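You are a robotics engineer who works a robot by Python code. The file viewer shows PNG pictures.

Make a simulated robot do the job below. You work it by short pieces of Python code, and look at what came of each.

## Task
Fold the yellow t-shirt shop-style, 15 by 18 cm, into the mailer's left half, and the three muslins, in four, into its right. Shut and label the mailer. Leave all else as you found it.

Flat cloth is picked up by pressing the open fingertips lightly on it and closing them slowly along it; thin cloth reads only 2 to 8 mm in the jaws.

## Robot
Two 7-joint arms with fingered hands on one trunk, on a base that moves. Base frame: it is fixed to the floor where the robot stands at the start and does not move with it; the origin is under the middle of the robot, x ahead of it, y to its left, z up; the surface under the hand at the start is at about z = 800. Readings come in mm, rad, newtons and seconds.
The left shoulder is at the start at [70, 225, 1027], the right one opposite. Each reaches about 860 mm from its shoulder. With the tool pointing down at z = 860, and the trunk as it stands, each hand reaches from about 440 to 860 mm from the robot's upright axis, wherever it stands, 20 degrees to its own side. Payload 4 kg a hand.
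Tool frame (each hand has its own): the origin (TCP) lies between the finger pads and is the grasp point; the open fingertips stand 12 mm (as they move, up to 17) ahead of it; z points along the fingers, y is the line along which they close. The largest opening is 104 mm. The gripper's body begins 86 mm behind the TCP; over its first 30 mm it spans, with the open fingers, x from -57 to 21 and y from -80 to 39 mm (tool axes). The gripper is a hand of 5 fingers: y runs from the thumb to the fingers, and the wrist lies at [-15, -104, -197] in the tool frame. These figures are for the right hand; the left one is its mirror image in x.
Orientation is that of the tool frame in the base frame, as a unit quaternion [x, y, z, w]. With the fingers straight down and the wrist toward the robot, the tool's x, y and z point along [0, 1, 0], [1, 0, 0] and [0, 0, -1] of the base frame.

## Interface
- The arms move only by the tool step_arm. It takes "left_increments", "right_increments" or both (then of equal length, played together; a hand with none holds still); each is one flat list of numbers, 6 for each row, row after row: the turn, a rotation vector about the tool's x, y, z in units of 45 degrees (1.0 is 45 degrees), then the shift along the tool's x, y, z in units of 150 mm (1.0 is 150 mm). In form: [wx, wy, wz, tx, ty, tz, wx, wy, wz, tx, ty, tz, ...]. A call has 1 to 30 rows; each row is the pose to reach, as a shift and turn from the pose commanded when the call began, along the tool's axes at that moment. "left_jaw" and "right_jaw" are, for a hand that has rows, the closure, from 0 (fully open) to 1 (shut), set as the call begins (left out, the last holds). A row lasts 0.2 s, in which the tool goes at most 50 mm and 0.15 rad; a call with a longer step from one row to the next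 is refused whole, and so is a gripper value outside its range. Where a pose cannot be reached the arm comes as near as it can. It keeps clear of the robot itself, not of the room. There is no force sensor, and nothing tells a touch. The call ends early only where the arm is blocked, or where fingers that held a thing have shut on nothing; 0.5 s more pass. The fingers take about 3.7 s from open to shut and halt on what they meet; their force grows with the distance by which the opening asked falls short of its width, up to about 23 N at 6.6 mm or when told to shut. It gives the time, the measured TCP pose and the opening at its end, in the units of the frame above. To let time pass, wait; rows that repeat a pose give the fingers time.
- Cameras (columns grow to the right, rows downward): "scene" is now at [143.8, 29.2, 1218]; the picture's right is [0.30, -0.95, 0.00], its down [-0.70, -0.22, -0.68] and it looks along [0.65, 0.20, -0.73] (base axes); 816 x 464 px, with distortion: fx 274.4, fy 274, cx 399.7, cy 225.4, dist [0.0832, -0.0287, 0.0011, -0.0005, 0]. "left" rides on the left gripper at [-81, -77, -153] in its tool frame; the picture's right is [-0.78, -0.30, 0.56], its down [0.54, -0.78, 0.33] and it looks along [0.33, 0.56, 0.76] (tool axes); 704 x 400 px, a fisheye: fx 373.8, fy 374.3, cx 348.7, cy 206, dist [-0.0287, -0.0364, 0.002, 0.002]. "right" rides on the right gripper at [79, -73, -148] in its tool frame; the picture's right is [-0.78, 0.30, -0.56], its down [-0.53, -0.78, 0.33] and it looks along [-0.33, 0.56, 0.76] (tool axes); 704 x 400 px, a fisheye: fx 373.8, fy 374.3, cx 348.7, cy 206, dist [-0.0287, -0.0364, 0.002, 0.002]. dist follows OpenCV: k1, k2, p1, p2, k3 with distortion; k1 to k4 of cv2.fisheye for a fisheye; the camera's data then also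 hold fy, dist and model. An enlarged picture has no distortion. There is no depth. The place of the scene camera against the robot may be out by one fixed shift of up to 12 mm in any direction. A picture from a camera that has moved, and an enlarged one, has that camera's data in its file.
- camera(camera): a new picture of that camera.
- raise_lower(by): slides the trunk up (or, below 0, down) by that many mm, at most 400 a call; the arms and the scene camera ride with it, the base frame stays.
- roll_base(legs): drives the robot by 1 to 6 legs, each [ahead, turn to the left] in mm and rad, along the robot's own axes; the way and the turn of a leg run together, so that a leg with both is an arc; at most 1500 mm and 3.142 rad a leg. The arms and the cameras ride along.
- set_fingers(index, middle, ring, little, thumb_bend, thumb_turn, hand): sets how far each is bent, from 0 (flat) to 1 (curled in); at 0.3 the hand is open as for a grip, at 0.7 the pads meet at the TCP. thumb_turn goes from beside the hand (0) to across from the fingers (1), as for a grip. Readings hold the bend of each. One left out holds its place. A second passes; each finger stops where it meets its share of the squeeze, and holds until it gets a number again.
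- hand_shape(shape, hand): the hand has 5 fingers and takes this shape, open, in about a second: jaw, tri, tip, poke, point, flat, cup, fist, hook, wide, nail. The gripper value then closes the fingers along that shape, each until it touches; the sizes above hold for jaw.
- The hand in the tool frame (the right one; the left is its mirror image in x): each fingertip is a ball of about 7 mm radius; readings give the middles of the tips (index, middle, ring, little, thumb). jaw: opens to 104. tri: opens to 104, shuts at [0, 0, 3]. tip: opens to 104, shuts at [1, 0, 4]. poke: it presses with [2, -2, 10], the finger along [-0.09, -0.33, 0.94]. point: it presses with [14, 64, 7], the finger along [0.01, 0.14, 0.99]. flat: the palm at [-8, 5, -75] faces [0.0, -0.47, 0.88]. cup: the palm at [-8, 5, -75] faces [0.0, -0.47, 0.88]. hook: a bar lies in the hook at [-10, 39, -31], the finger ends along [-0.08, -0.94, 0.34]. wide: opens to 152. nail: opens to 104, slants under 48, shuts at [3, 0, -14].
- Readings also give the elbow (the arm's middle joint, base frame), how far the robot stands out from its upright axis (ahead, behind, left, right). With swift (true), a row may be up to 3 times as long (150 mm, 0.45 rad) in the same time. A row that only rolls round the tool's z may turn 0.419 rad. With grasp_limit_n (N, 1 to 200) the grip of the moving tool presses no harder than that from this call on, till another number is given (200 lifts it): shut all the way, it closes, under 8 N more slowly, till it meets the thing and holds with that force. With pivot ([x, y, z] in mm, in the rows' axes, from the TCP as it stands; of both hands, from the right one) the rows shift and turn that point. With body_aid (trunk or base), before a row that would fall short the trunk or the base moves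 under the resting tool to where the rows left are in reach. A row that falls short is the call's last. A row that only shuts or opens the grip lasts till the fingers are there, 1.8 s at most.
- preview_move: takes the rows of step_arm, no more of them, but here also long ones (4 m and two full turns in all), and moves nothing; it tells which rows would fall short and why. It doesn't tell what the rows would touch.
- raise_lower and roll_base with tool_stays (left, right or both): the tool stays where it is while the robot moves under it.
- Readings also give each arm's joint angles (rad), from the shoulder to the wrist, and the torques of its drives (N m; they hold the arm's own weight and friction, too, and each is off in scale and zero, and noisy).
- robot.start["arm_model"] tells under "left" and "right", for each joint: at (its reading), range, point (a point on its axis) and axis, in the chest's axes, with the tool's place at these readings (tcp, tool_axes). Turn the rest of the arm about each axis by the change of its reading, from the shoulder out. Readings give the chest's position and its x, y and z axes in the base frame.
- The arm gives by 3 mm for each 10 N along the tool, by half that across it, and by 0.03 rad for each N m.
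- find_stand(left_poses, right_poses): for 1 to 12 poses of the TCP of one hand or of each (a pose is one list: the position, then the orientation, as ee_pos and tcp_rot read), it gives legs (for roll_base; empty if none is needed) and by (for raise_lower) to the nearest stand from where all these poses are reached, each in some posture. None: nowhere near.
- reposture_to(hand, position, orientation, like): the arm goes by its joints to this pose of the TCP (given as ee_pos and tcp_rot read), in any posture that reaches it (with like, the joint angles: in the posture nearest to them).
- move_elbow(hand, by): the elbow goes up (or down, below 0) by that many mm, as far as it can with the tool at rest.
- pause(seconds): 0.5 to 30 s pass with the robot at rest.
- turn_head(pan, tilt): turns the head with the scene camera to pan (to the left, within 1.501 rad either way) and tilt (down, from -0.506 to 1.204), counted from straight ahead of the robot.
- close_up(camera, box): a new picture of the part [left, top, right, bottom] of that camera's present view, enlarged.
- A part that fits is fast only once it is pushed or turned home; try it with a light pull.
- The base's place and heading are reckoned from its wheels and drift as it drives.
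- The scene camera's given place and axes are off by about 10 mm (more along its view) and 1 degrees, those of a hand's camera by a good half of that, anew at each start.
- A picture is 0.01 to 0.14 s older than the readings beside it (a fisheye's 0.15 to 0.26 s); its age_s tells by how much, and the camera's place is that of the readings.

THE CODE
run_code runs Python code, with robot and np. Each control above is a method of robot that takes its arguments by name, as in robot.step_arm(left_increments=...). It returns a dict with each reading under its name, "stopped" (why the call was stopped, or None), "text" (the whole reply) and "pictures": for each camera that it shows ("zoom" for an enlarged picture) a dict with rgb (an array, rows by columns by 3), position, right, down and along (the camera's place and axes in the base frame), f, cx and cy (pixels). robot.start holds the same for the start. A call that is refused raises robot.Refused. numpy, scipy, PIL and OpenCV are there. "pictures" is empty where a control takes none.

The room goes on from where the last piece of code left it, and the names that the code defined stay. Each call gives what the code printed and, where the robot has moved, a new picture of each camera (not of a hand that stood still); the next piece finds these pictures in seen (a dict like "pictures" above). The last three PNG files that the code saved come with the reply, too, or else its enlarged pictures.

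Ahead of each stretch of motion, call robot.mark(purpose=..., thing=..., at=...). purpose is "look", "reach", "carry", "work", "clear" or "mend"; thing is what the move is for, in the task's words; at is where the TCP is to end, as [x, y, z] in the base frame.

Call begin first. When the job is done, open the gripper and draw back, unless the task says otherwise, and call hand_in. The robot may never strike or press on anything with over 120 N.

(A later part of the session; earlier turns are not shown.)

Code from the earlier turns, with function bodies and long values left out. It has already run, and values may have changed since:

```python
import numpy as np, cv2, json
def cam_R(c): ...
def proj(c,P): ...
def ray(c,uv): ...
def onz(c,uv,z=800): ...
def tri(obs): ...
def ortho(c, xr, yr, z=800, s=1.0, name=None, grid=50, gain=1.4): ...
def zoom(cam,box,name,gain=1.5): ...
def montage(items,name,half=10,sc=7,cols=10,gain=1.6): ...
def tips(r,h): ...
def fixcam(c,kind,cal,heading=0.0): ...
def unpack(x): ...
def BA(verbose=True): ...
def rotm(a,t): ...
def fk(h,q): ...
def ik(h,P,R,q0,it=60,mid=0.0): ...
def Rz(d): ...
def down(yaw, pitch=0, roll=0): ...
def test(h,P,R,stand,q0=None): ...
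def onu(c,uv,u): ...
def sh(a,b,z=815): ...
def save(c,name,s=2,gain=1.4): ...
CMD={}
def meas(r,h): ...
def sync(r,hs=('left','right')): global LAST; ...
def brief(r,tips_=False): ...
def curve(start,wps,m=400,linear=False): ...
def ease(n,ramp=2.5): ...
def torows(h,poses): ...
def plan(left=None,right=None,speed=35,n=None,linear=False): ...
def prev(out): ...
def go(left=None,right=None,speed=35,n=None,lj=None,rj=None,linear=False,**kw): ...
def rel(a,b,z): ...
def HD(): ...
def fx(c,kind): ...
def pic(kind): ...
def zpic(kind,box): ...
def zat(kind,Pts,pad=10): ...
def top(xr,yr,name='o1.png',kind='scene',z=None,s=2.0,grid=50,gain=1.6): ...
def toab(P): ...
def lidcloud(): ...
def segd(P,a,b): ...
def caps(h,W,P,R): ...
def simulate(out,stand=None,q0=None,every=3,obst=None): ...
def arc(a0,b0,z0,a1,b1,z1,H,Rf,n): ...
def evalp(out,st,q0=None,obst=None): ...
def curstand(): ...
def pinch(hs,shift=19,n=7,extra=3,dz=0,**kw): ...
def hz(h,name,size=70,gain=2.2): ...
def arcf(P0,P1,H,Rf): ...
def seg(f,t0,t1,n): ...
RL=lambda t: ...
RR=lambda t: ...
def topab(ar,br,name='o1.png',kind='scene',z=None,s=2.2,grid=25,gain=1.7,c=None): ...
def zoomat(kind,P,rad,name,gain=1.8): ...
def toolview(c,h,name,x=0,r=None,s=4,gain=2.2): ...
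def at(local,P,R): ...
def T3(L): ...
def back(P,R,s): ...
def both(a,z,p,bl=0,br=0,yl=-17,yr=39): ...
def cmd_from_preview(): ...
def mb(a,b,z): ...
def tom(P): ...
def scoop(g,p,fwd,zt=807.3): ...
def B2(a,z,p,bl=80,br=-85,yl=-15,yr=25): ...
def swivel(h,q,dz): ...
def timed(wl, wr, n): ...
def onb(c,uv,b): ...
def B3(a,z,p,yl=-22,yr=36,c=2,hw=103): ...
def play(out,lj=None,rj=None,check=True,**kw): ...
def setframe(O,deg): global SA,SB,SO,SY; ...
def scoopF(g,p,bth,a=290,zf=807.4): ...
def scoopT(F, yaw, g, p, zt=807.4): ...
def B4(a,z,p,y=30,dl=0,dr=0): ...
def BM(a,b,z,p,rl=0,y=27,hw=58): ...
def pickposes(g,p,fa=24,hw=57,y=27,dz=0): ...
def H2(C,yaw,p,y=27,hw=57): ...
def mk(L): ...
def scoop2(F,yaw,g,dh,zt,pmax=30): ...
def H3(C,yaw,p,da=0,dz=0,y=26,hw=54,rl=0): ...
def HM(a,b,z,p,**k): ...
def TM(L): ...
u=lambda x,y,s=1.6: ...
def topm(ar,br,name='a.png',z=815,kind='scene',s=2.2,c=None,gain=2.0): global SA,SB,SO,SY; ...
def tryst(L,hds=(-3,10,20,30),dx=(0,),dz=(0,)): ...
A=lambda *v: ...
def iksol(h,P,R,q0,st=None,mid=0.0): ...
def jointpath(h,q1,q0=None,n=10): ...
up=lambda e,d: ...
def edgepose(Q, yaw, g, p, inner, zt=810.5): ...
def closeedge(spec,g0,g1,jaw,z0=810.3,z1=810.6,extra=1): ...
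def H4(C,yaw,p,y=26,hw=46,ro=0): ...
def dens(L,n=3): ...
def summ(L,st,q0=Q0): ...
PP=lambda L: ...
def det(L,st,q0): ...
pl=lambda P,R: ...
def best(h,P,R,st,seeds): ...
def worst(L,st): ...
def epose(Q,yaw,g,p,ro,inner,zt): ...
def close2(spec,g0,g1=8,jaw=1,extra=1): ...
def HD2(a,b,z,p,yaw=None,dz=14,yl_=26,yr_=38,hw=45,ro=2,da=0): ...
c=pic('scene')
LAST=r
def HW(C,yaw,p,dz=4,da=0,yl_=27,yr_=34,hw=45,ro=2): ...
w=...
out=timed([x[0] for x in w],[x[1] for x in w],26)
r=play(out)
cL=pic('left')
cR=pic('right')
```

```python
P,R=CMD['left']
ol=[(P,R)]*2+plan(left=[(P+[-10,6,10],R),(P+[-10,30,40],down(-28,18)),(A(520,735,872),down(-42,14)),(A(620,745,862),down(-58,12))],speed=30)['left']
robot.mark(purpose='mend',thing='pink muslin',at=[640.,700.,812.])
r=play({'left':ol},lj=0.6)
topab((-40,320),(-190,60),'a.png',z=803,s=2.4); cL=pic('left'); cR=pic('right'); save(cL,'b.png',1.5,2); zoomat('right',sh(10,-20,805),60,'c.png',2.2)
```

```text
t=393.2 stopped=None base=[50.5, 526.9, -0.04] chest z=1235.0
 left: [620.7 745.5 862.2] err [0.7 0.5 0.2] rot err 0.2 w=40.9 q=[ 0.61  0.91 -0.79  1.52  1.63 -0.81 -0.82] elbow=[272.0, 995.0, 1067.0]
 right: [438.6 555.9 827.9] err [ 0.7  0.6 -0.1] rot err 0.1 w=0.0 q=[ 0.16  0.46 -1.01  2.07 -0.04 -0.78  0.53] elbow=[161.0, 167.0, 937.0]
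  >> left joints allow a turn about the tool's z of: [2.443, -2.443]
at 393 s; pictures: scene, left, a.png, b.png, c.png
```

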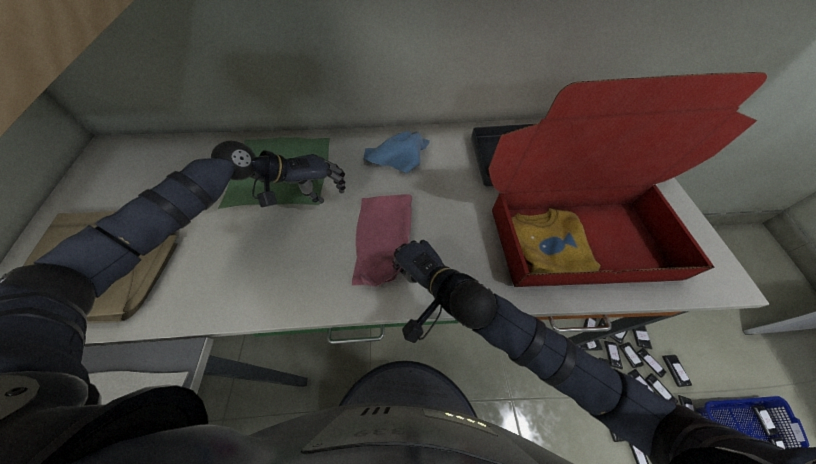

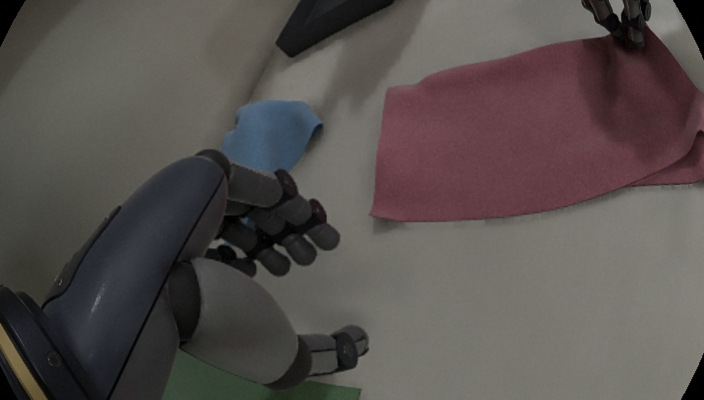

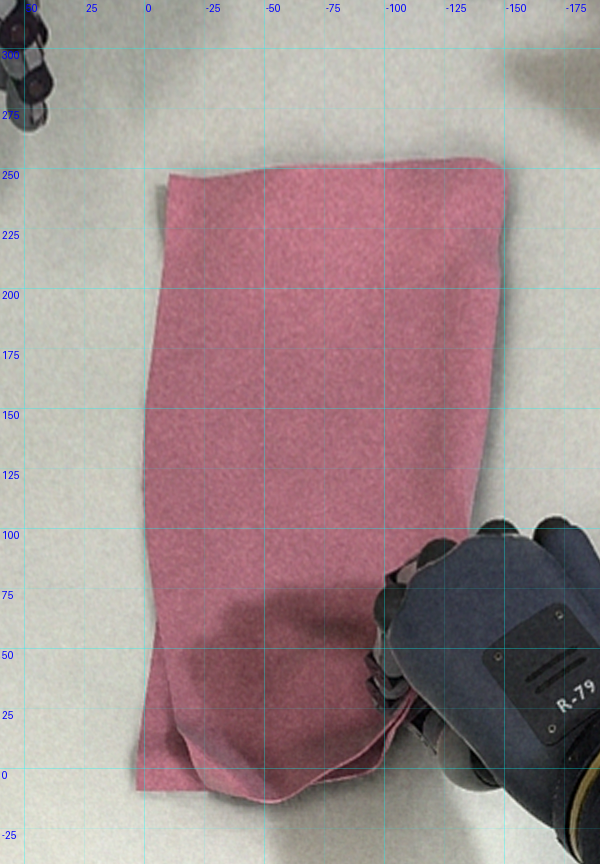

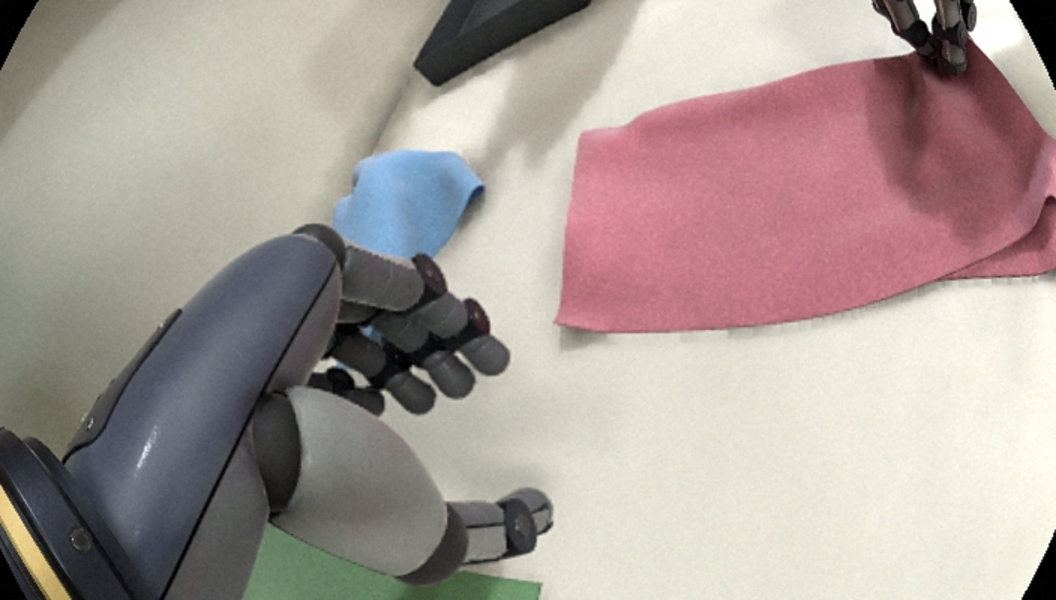

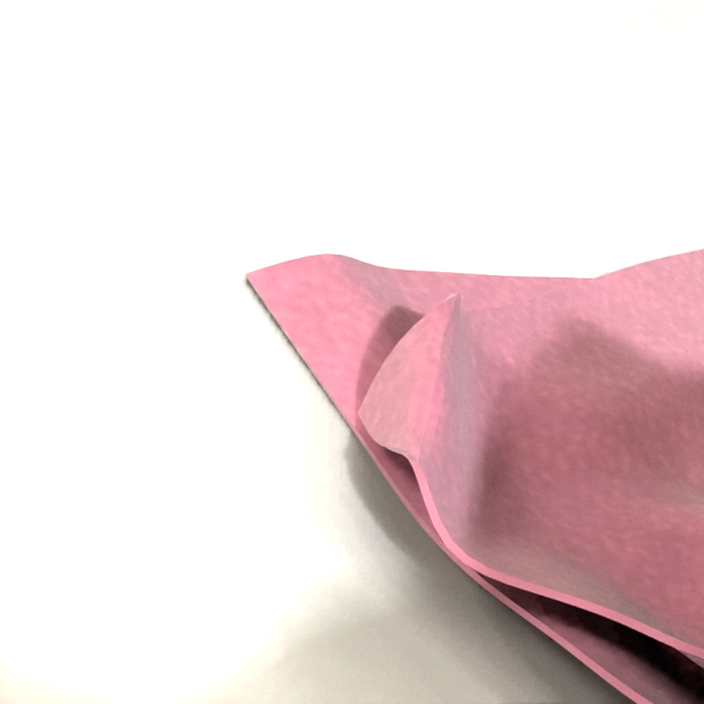

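```python
P,R=CMD['right']
orr=[(P,R)]*2+plan(right=[(P+[-10,-8,10],R),(P+[-12,-25,42],down(42,18)),(A(470,490,880),down(45,10))],speed=26)['right']
r=play({'right':orr},rj=0.55)
topab((-40,290),(-180,40),'a.png',z=803,s=3,gain=2); cL=zoomat('left',sh(190,-50,803),100,'b.png',2.2); cR=zoomat('right',sh(30,-60,803),80,'c.png',2.2)
```

```text
t=396.2 stopped=None base=[50.5, 526.9, -0.04] chest z=1235.5
 left: [620.2 745.4 862.3] err [0.2 0.4 0.3] rot err 0.2 w=40.9 q=[ 0.61  0.91 -0.79  1.52  1.63 -0.81 -0.82] elbow=[272.0, 995.0, 1068.0]
 right: [470.8 489.8 880.2] err [ 0.8 -0.2  0.2] rot err 0.3 w=45.8 q=[ 0.47  0.62 -0.98  2.15  0.48 -1.04  0.36] elbow=[236.0, 116.0, 992.0]
  >> right joints allow a turn about the tool's z of: [1.745, -4.014]
at 396 s; pictures: scene, right, a.png, b.png, c.png
```

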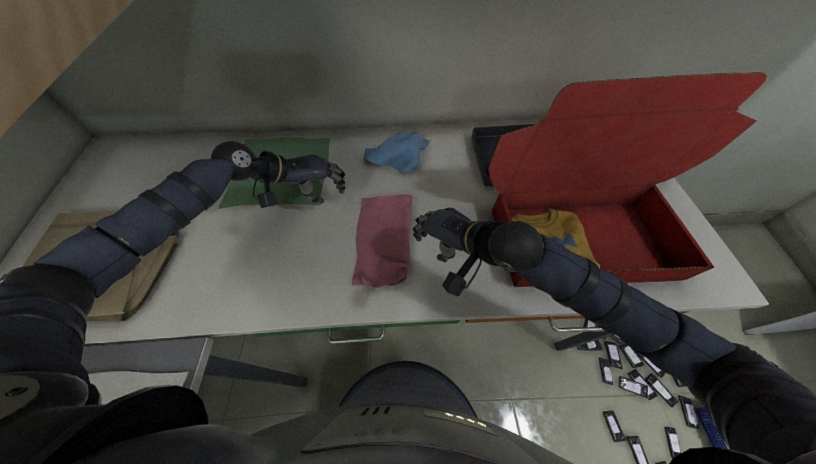

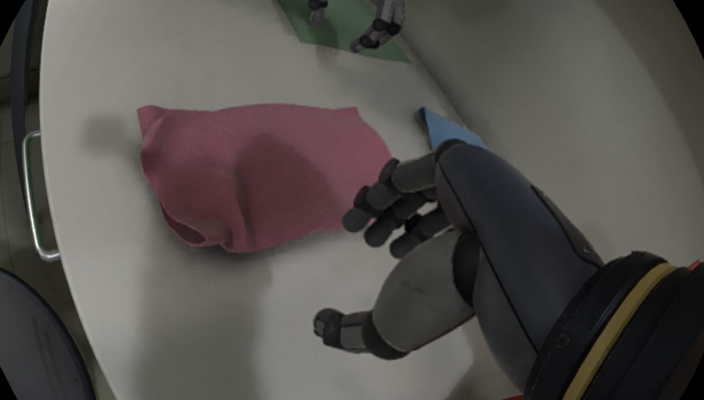

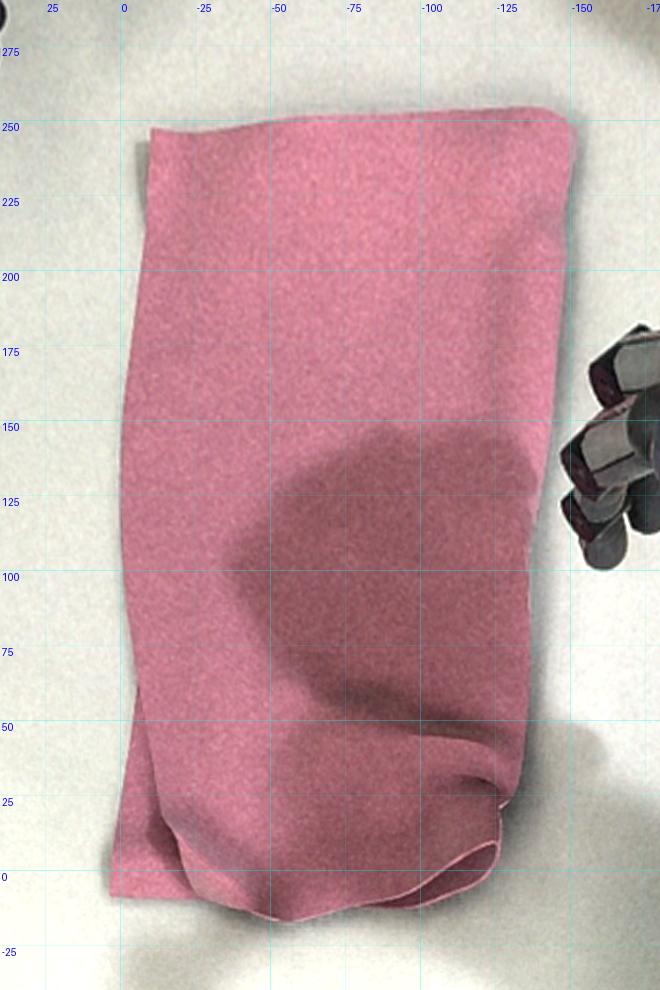

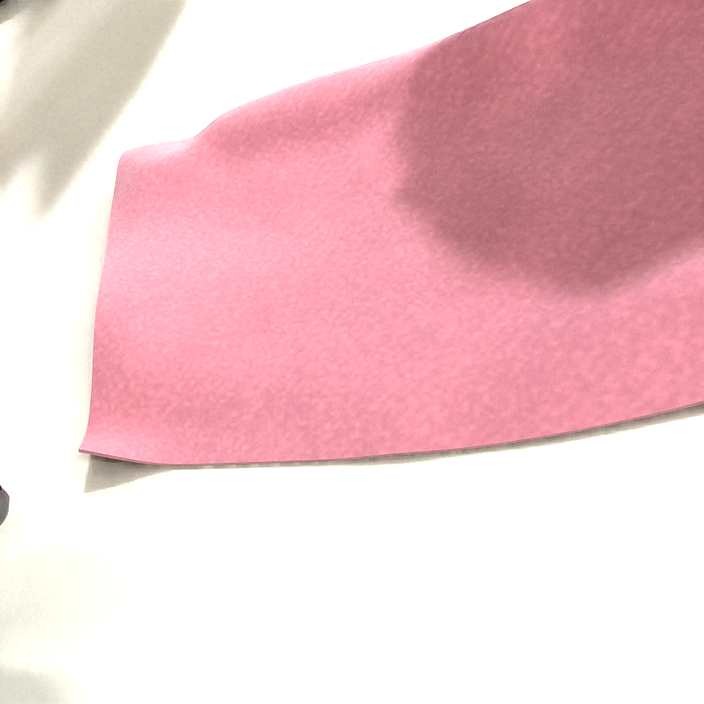

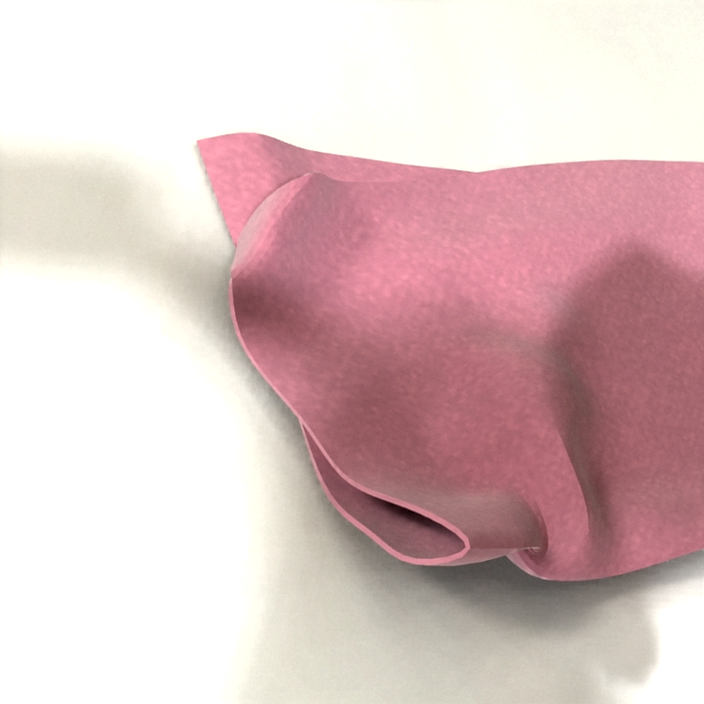

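```python
cS=zoomat('scene',sh(10,-35,805),45,'a.png',2.2); cR=zoomat('right',sh(10,-30,805),45,'b.png',2.2); cS2=zoomat('scene',sh(240,-60,805),75,'c.png',2.2)
```

```text
at 396 s; pictures: a.png, b.png, c.png
```

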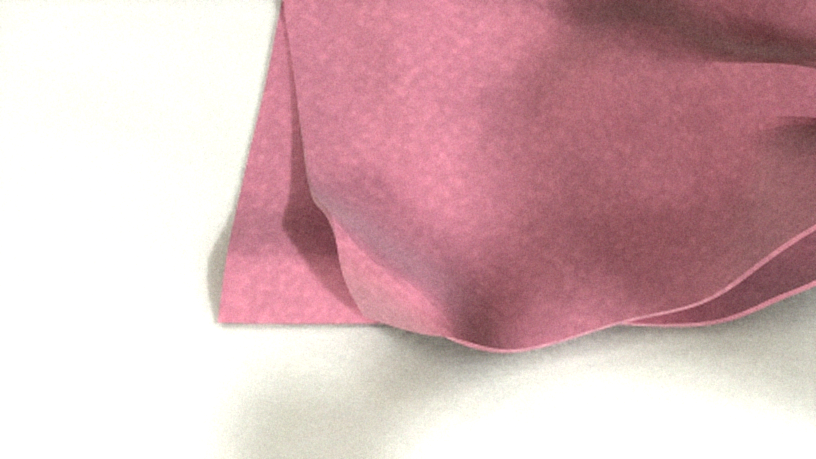

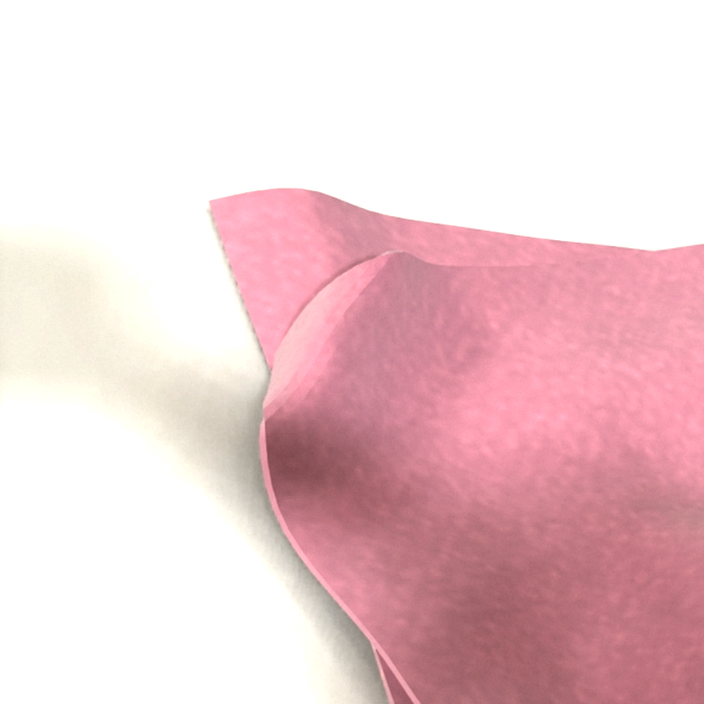

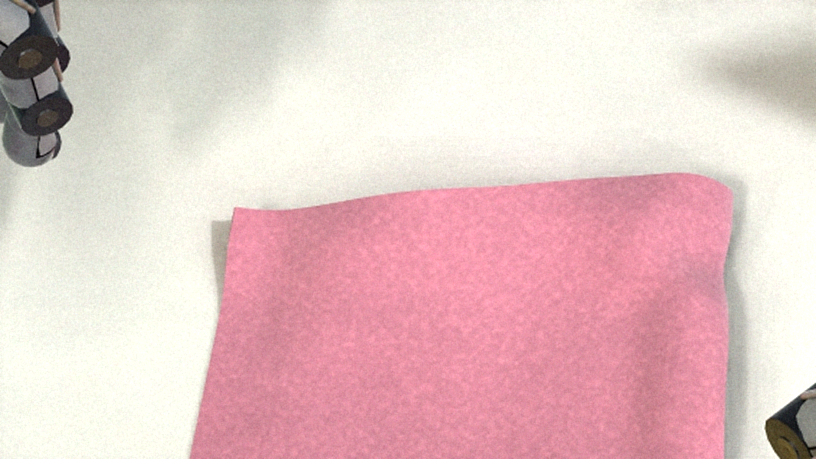

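```python
cL=pic('left')
T3([('crestL',[(cS,(315,199)),(cR,(395,251))]),('crestN',[(cS,(447,338)),(cR,(263,418))]),('botcorner',[(cS,(219,322)),(cR,(209,201))]),('farcorner',[(cS2,(234,207)),(cL,(370,214.5))])])
Qc={h:LAST[h+'_joint angles'] for h in ('left','right')}
for yw in (-35,-20,-5):
    L=[((sh(235,-5,830),down(SY-80,2)),(sh(5,-28,840),down(SY+yw,0))),((sh(235,-5,812),down(SY-80,2)),(sh(5,-28,815),down(SY+yw,0)))]
    print(yw,evalp(mk(dens([(CMD['left'],CMD['right'])]+L,4)),curstand())[:2]); print(prev(mk(L)).split('\n')[0])
```

```text
crestL ab [ 10.8 -17. ] xyz [424.3 649.  815.6] [0.8 0.8]
crestN ab [-16.8 -44. ] xyz [399.1 619.7 812.5] [0.6 0.6]
botcorner ab [-7.6  3.5] xyz [404.1 667.8 801.6] [0.7 0.7]
farcorner ab [240.9 -12.2] xyz [653.  673.9 811.2] [0.2 0.2]
-35 ({'left': [0, (0.93, 6), (93, 'upper-cab')], 'right': [0, (0.06, 2), (128, 'wrist-lid')]}, (71, 'fore-cam'))
every row is in reach
-20 ({'left': [0, (0.93, 6), (93, 'upper-cab')], 'right': [0, (0.17, 2), (128, 'wrist-lid')]}, (91, 'fore-cam'))
every row is in reach
-5 ({'left': [0, (0.93, 6), (93, 'upper-cab')], 'right': [0, (0.28, 2), (128, 'wrist-lid')]}, (110, 'cam-palm'))
every row is in reach
at 396 s; pictures: scene
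```

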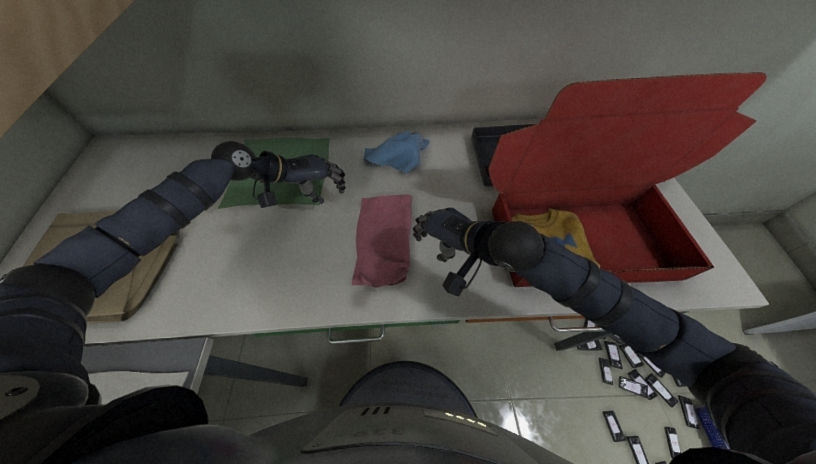

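```python
yl=SY-84; QL=sh(231,-40)
eL=epose(QL,yl,24,3,0,'F',812.6)
robot.mark(purpose='mend',thing='pink muslin',at=list(map(float,eL[0])))
r=go(left=[up(eL,28),eL],speed=22,lj=0.68,tips_=True)
hz('left','a.png',80); zoomat('right',eL[0],60,'b.png',2.2);
```

```text
t=398.4 stopped=None base=[50.5, 526.9, -0.04] chest z=1235.6
 left: [641.3 669.2 814. ] err [0.3 0.2 1.4] rot err 0.3 w=31.8 q=[ 0.82  0.57 -0.93  1.15  1.57 -1.09 -1.12] elbow=[351.0, 905.0, 1049.0]
    tips [[-5.9, 23.5, 3.8], [11.9, 23.3, 4.2], [27.9, 24.4, 0.9], [42.5, 25.6, -12.1], [-1.0, -25.6, 2.8]] bend [0.57, 0.57, 0.57, 0.57, 0.58, 1.0]
 right: [470.3 490.2 880.3] err [0.3 0.2 0.3] rot err 0.4 w=45.8 q=[ 0.46  0.62 -0.98  2.15  0.47 -1.04  0.36] elbow=[236.0, 117.0, 992.0]
    tips [[6.5, 31.6, 4.2], [-11.4, 31.1, 4.7], [-27.9, 31.1, 1.3], [-43.6, 32.9, -12.6], [-0.3, -32.1, 3.6]] bend [0.51, 0.52, 0.52, 0.52, 0.53, 1.0]
  >> left joints allow a turn about the tool's z of: [1.047, -3.84]
at 398 s; pictures: scene, left, a.png, b.png
```

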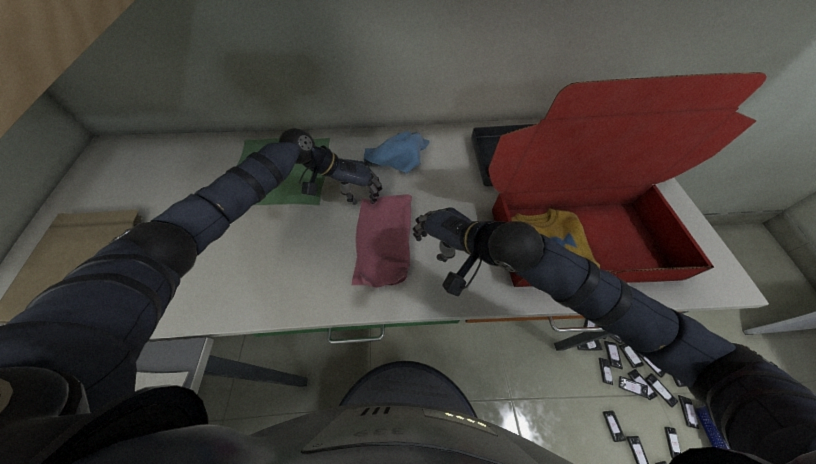

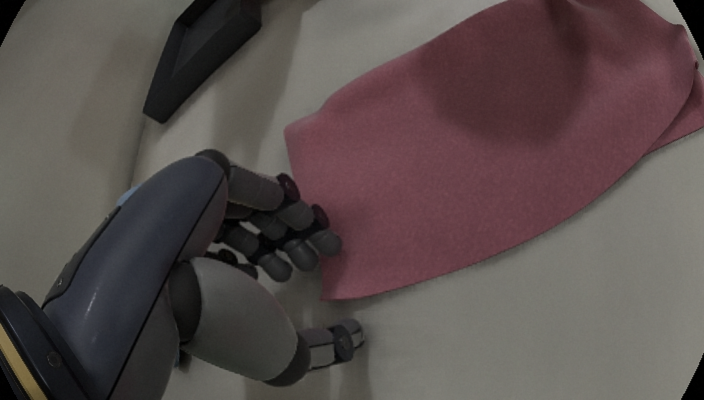

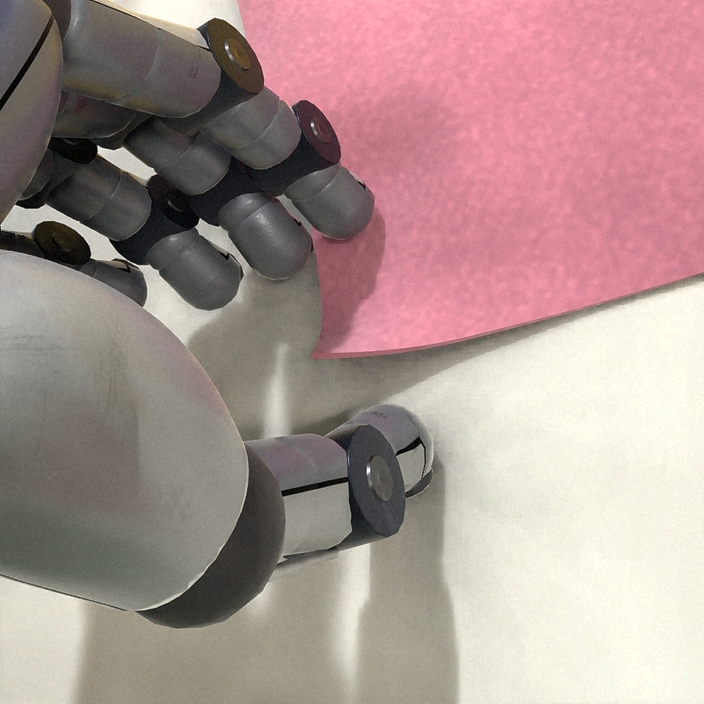

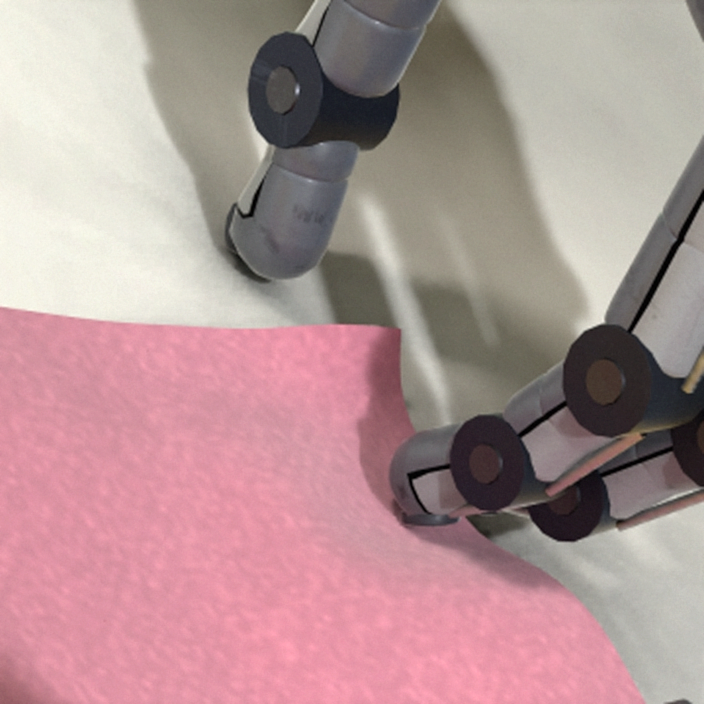

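```python
r=close2({'left':(QL,yl,'F',3,14,0,812.6,813.4,0)},24)
hz('left','a.png',80)
P,R=CMD['left']
r=go(left=[(P+[0,-2,25],R),(P+[-8,-22,62],down(yl,20))],n=6,tips_=True)
topab((-40,290),(-180,40),'b.png',z=803,s=3,gain=2); cL=pic('left'); save(cL,'c.png',1.5,2)
```

```text
t=400.3 stopped=None base=[50.5, 526.9, -0.04] chest z=1235.4
 left: [644.3 654.3 813.7] err [0.3 0.5 0.3] rot err 0.4 w=0.0 q=[ 0.74  0.55 -0.82  1.1   1.72 -1.06 -1.29] elbow=[339.0, 900.0, 1031.0]
    tips [[-7.3, 2.4, 5.1], [12.0, -1.5, 1.5], [27.7, -0.1, 0.0], [42.7, 0.3, -12.7], [2.4, -0.7, 3.1]] bend [0.69, 0.72, 0.72, 0.72, 0.7, 1.0]
 right: [470.4 490.1 880. ] err [0.4 0.1 0. ] rot err 0.4 w=45.8 q=[ 0.46  0.62 -0.98  2.15  0.47 -1.04  0.36] elbow=[236.0, 117.0, 991.0]
    tips [[6.5, 31.6, 4.2], [-11.4, 31.1, 4.7], [-27.9, 31.1, 1.3], [-43.6, 32.9, -12.6], [-0.3, -32.1, 3.6]] bend [0.51, 0.52, 0.52, 0.52, 0.53, 1.0]
  >> left joints allow a turn about the tool's z of: [0.873, -4.014]
t=402.5 stopped=None base=[50.5, 526.9, -0.04] chest z=1235.7
 left: [636.1 632.  875.9] err [0.1 0.2 0.5] rot err 0.2 w=0.0 q=[ 0.74  0.61 -0.78  1.28  1.78 -1.05 -1.19] elbow=[333.0, 917.0, 1039.0]
    tips [[-7.4, 2.0, 2.5], [13.2, -1.2, 4.1], [27.7, -0.1, 0.0], [42.7, 0.3, -12.7], [2.3, 3.8, 1.0]] bend [0.7, 0.72, 0.72, 0.72, 0.7, 1.0]
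 right: [470.6 490.2 880.1] err [0.6 0.2 0.1] rot err 0.4 w=45.8 q=[ 0.46  0.62 -0.98  2.15  0.47 -1.04  0.36] elbow=[236.0, 117.0, 992.0]
    tips [[6.5, 31.6, 4.2], [-11.4, 31.1, 4.7], [-27.9, 31.1, 1.3], [-43.6, 32.9, -12.6], [-0.3, -32.1, 3.6]] bend [0.51, 0.52, 0.52, 0.52, 0.53, 1.0]
  >> left joints allow a turn about the tool's z of: [1.92, -2.793]
at 402 s; pictures: scene, left, a.png, b.png, c.png
```

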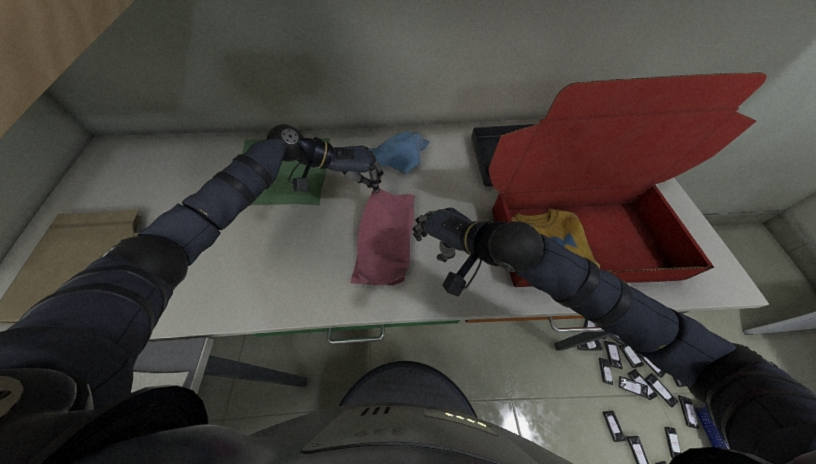

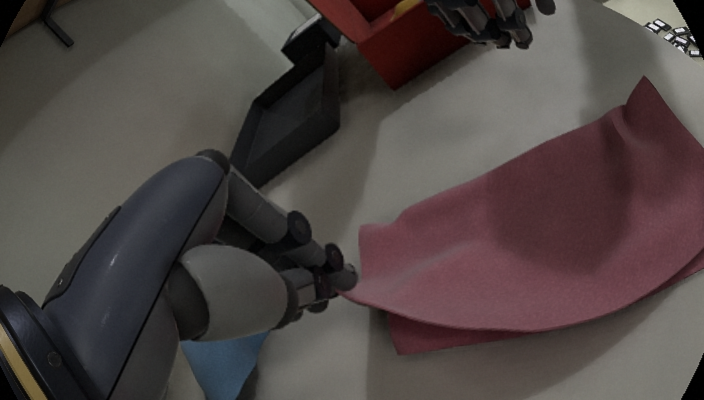

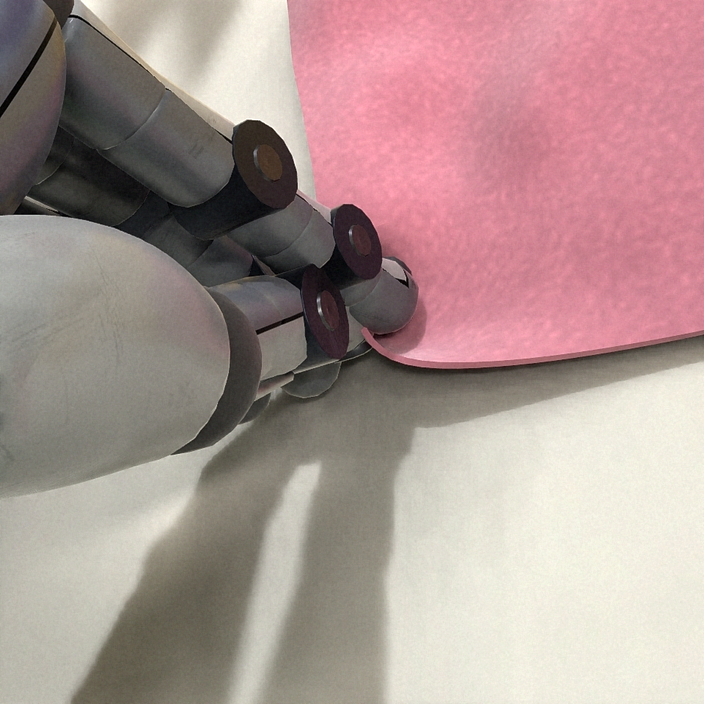

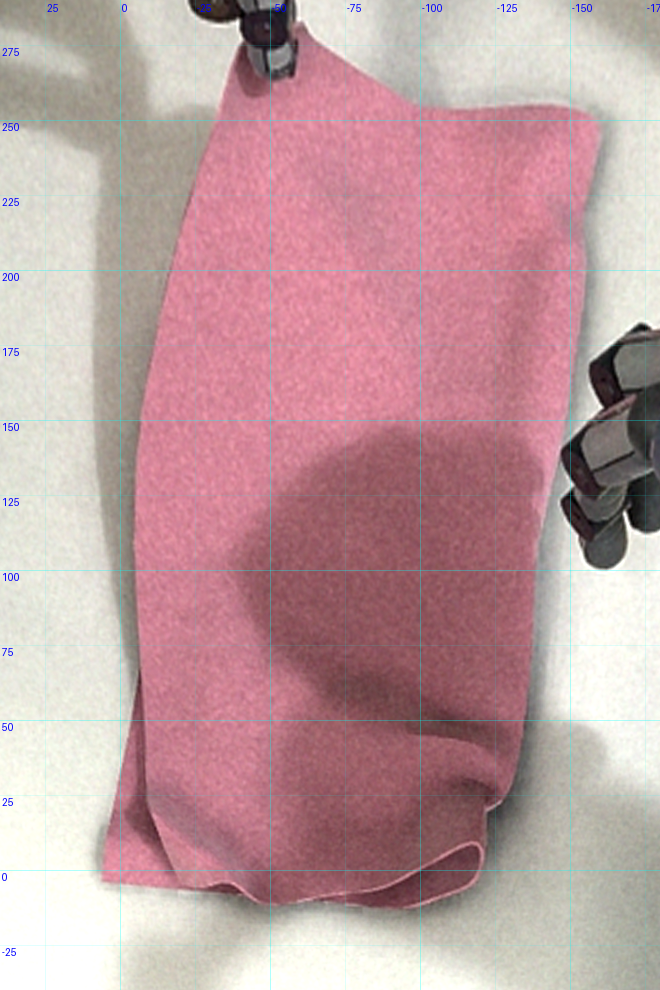

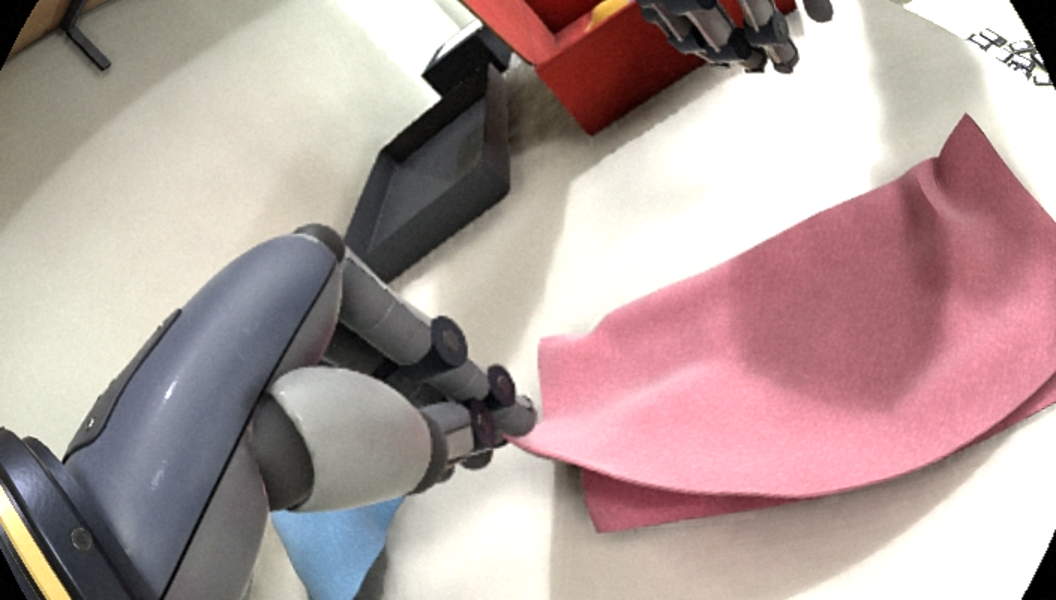

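```python
print(toab(onz(cL,(398.5,354.5),801)),toab(onz(cL,(387,312),801)),toab(onz(cL,(470,343),801)), toab(CMD['left'][0]))
z=zpic('left',[340,280,460,400]); save(z,'a.png',1,2.6); zoomat('right',sh(230,-70,810),80,'b.png',2.2);
```

```text
[[228.709 -44.   ]] [[234.21  -78.734]] [[181.212 -33.774]] [220.211 -52.633]
at 402 s; pictures: a.png, b.png
```

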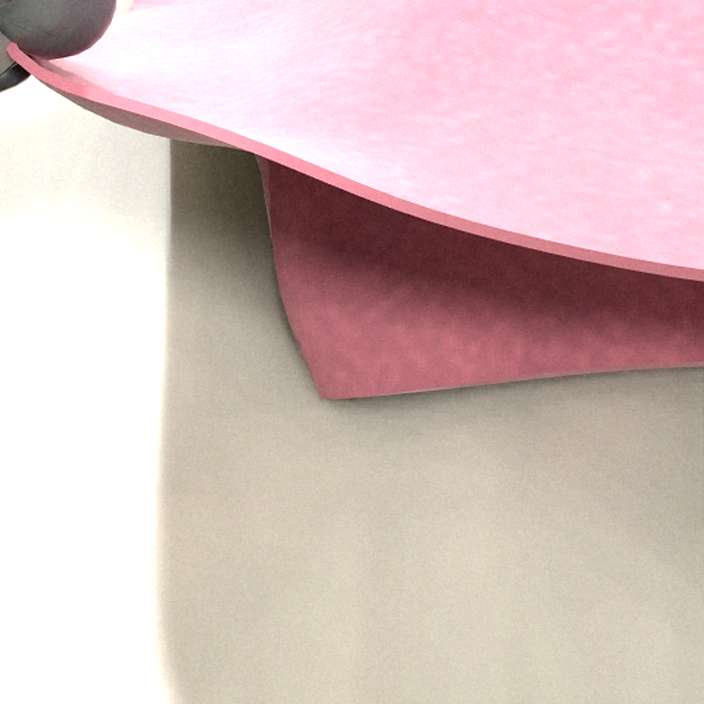

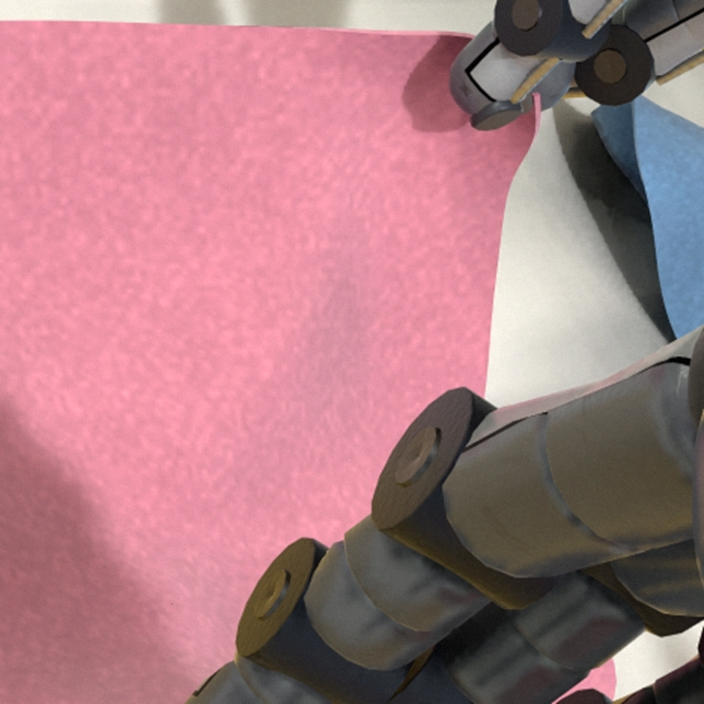

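```python
r=go(left=[(sh(240,-62,868),down(yl,20)),(sh(254,-62,842),down(yl,22)),(sh(258,-60,826),down(yl,24))],n=7)
topab((-40,300),(-190,40),'b.png',z=803,s=3,gain=2); cL=pic('left'); save(cL,'c.png',1.5,2)
```

```text
t=404.4 stopped=None base=[50.5, 526.9, -0.04] chest z=1235.7
 left: [674.4 627.6 825.4] err [ 0.2 -0.1 -0.6] rot err 0.2 w=0.0 q=[ 0.78  0.42 -0.72  0.87  1.85 -1.11 -1.5 ] elbow=[358.0, 863.0, 1028.0]
 right: [470.7 490.2 880.1] err [0.7 0.2 0.1] rot err 0.4 w=45.8 q=[ 0.46  0.62 -0.98  2.15  0.47 -1.04  0.36] elbow=[236.0, 117.0, 992.0]
  >> left joints allow a turn about the tool's z of: [0.524, -0.698]
at 404 s; pictures: scene, left, b.png, c.png
```

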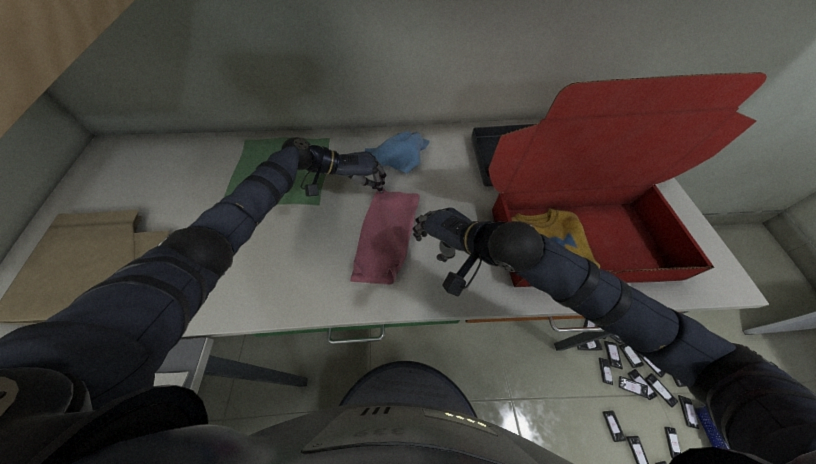

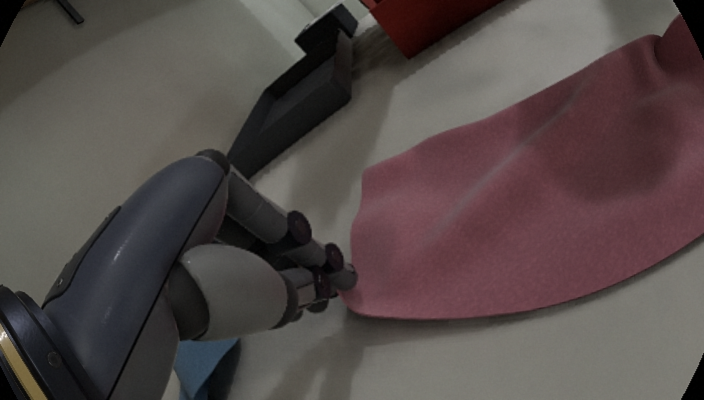

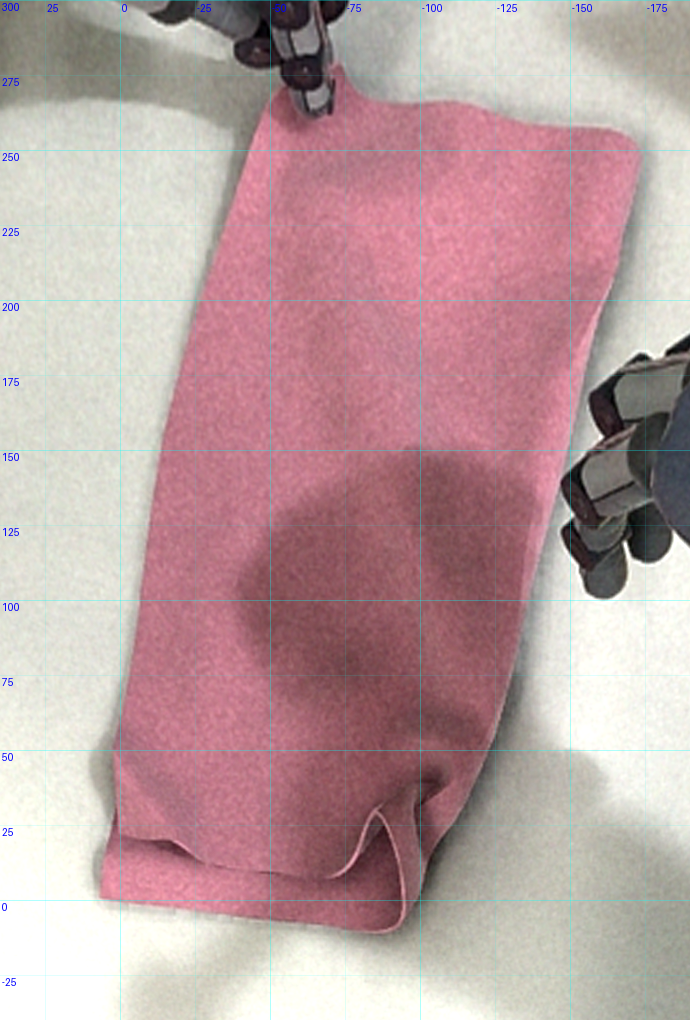

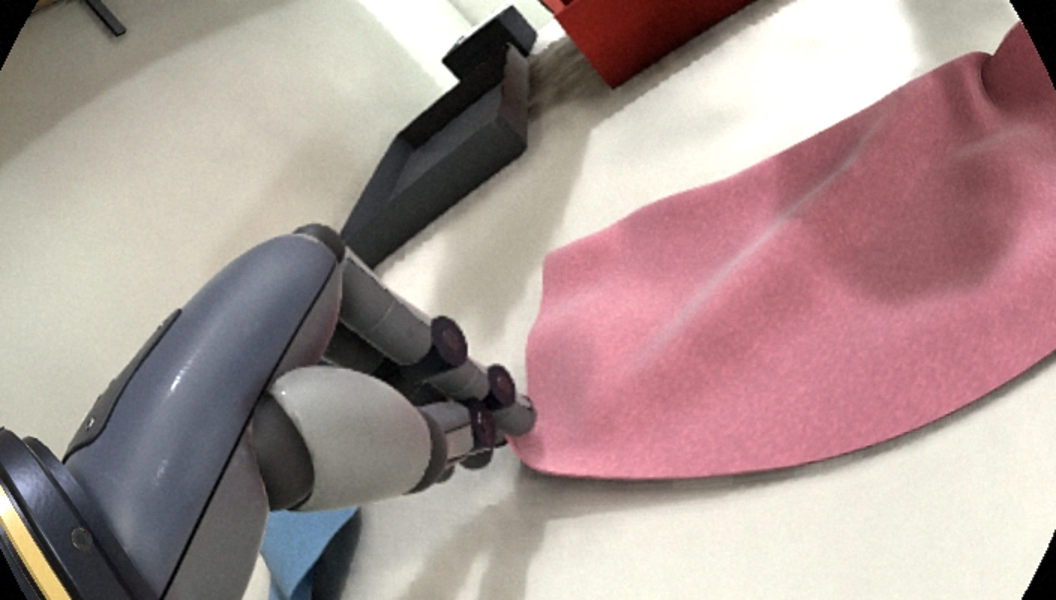

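```python
R=down(yl,24)
ol=[(sh(254,-58,822),R),(sh(249,-57,819),R),(sh(247,-56,819),R)]
r=play({'left':ol})
ol=[(sh(247,-56,820),R),(sh(247,-54,823),R)]+plan(left=[(sh(247,-40,842),R),(sh(200,15,868),down(-50,14)),(sh(140,25,872),down(-34,8))],speed=26)['left']
r=play({'left':ol},lj=0.55)
topab((-40,300),(-190,40),'a.png',z=803,s=3,gain=2); cL=pic('left'); cR=pic('right'); save(cL,'b.png',1.5,2); save(cR,'c.png',1.5,2)
```

```text
t=405.2 stopped=None base=[50.5, 526.9, -0.04] chest z=1235.7
 left: [663.  630.6 819.4] err [ 0.1 -0.1  0.4] rot err 0.1 w=0.0 q=[ 0.74  0.45 -0.72  0.93  1.85 -1.09 -1.49] elbow=[347.0, 872.0, 1021.0]
 right: [470.6 490.2 880.1] err [0.6 0.2 0.1] rot err 0.4 w=45.8 q=[ 0.46  0.62 -0.98  2.15  0.47 -1.04  0.36] elbow=[236.0, 117.0, 992.0]
  >> left joints allow a turn about the tool's z of: [0.524, -0.698]
t=409.5 stopped=None base=[50.5, 526.9, -0.04] chest z=1236.0
 left: [549.6 702.4 872. ] err [0.3 0.3 0. ] rot err 0.1 w=47.2 q=[ 0.4   0.96 -0.75  2.03  0.72 -0.84  0.33] elbow=[230.0, 1007.0, 1056.0]
 right: [470.7 490.2 880.1] err [0.7 0.2 0.1] rot err 0.4 w=45.8 q=[ 0.46  0.62 -0.98  2.15  0.47 -1.04  0.36] elbow=[235.0, 117.0, 992.0]
  >> left joints allow a turn about the tool's z of: [3.491, -1.92]
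at 410 s; pictures: scene, left, a.png, b.png, c.png
```

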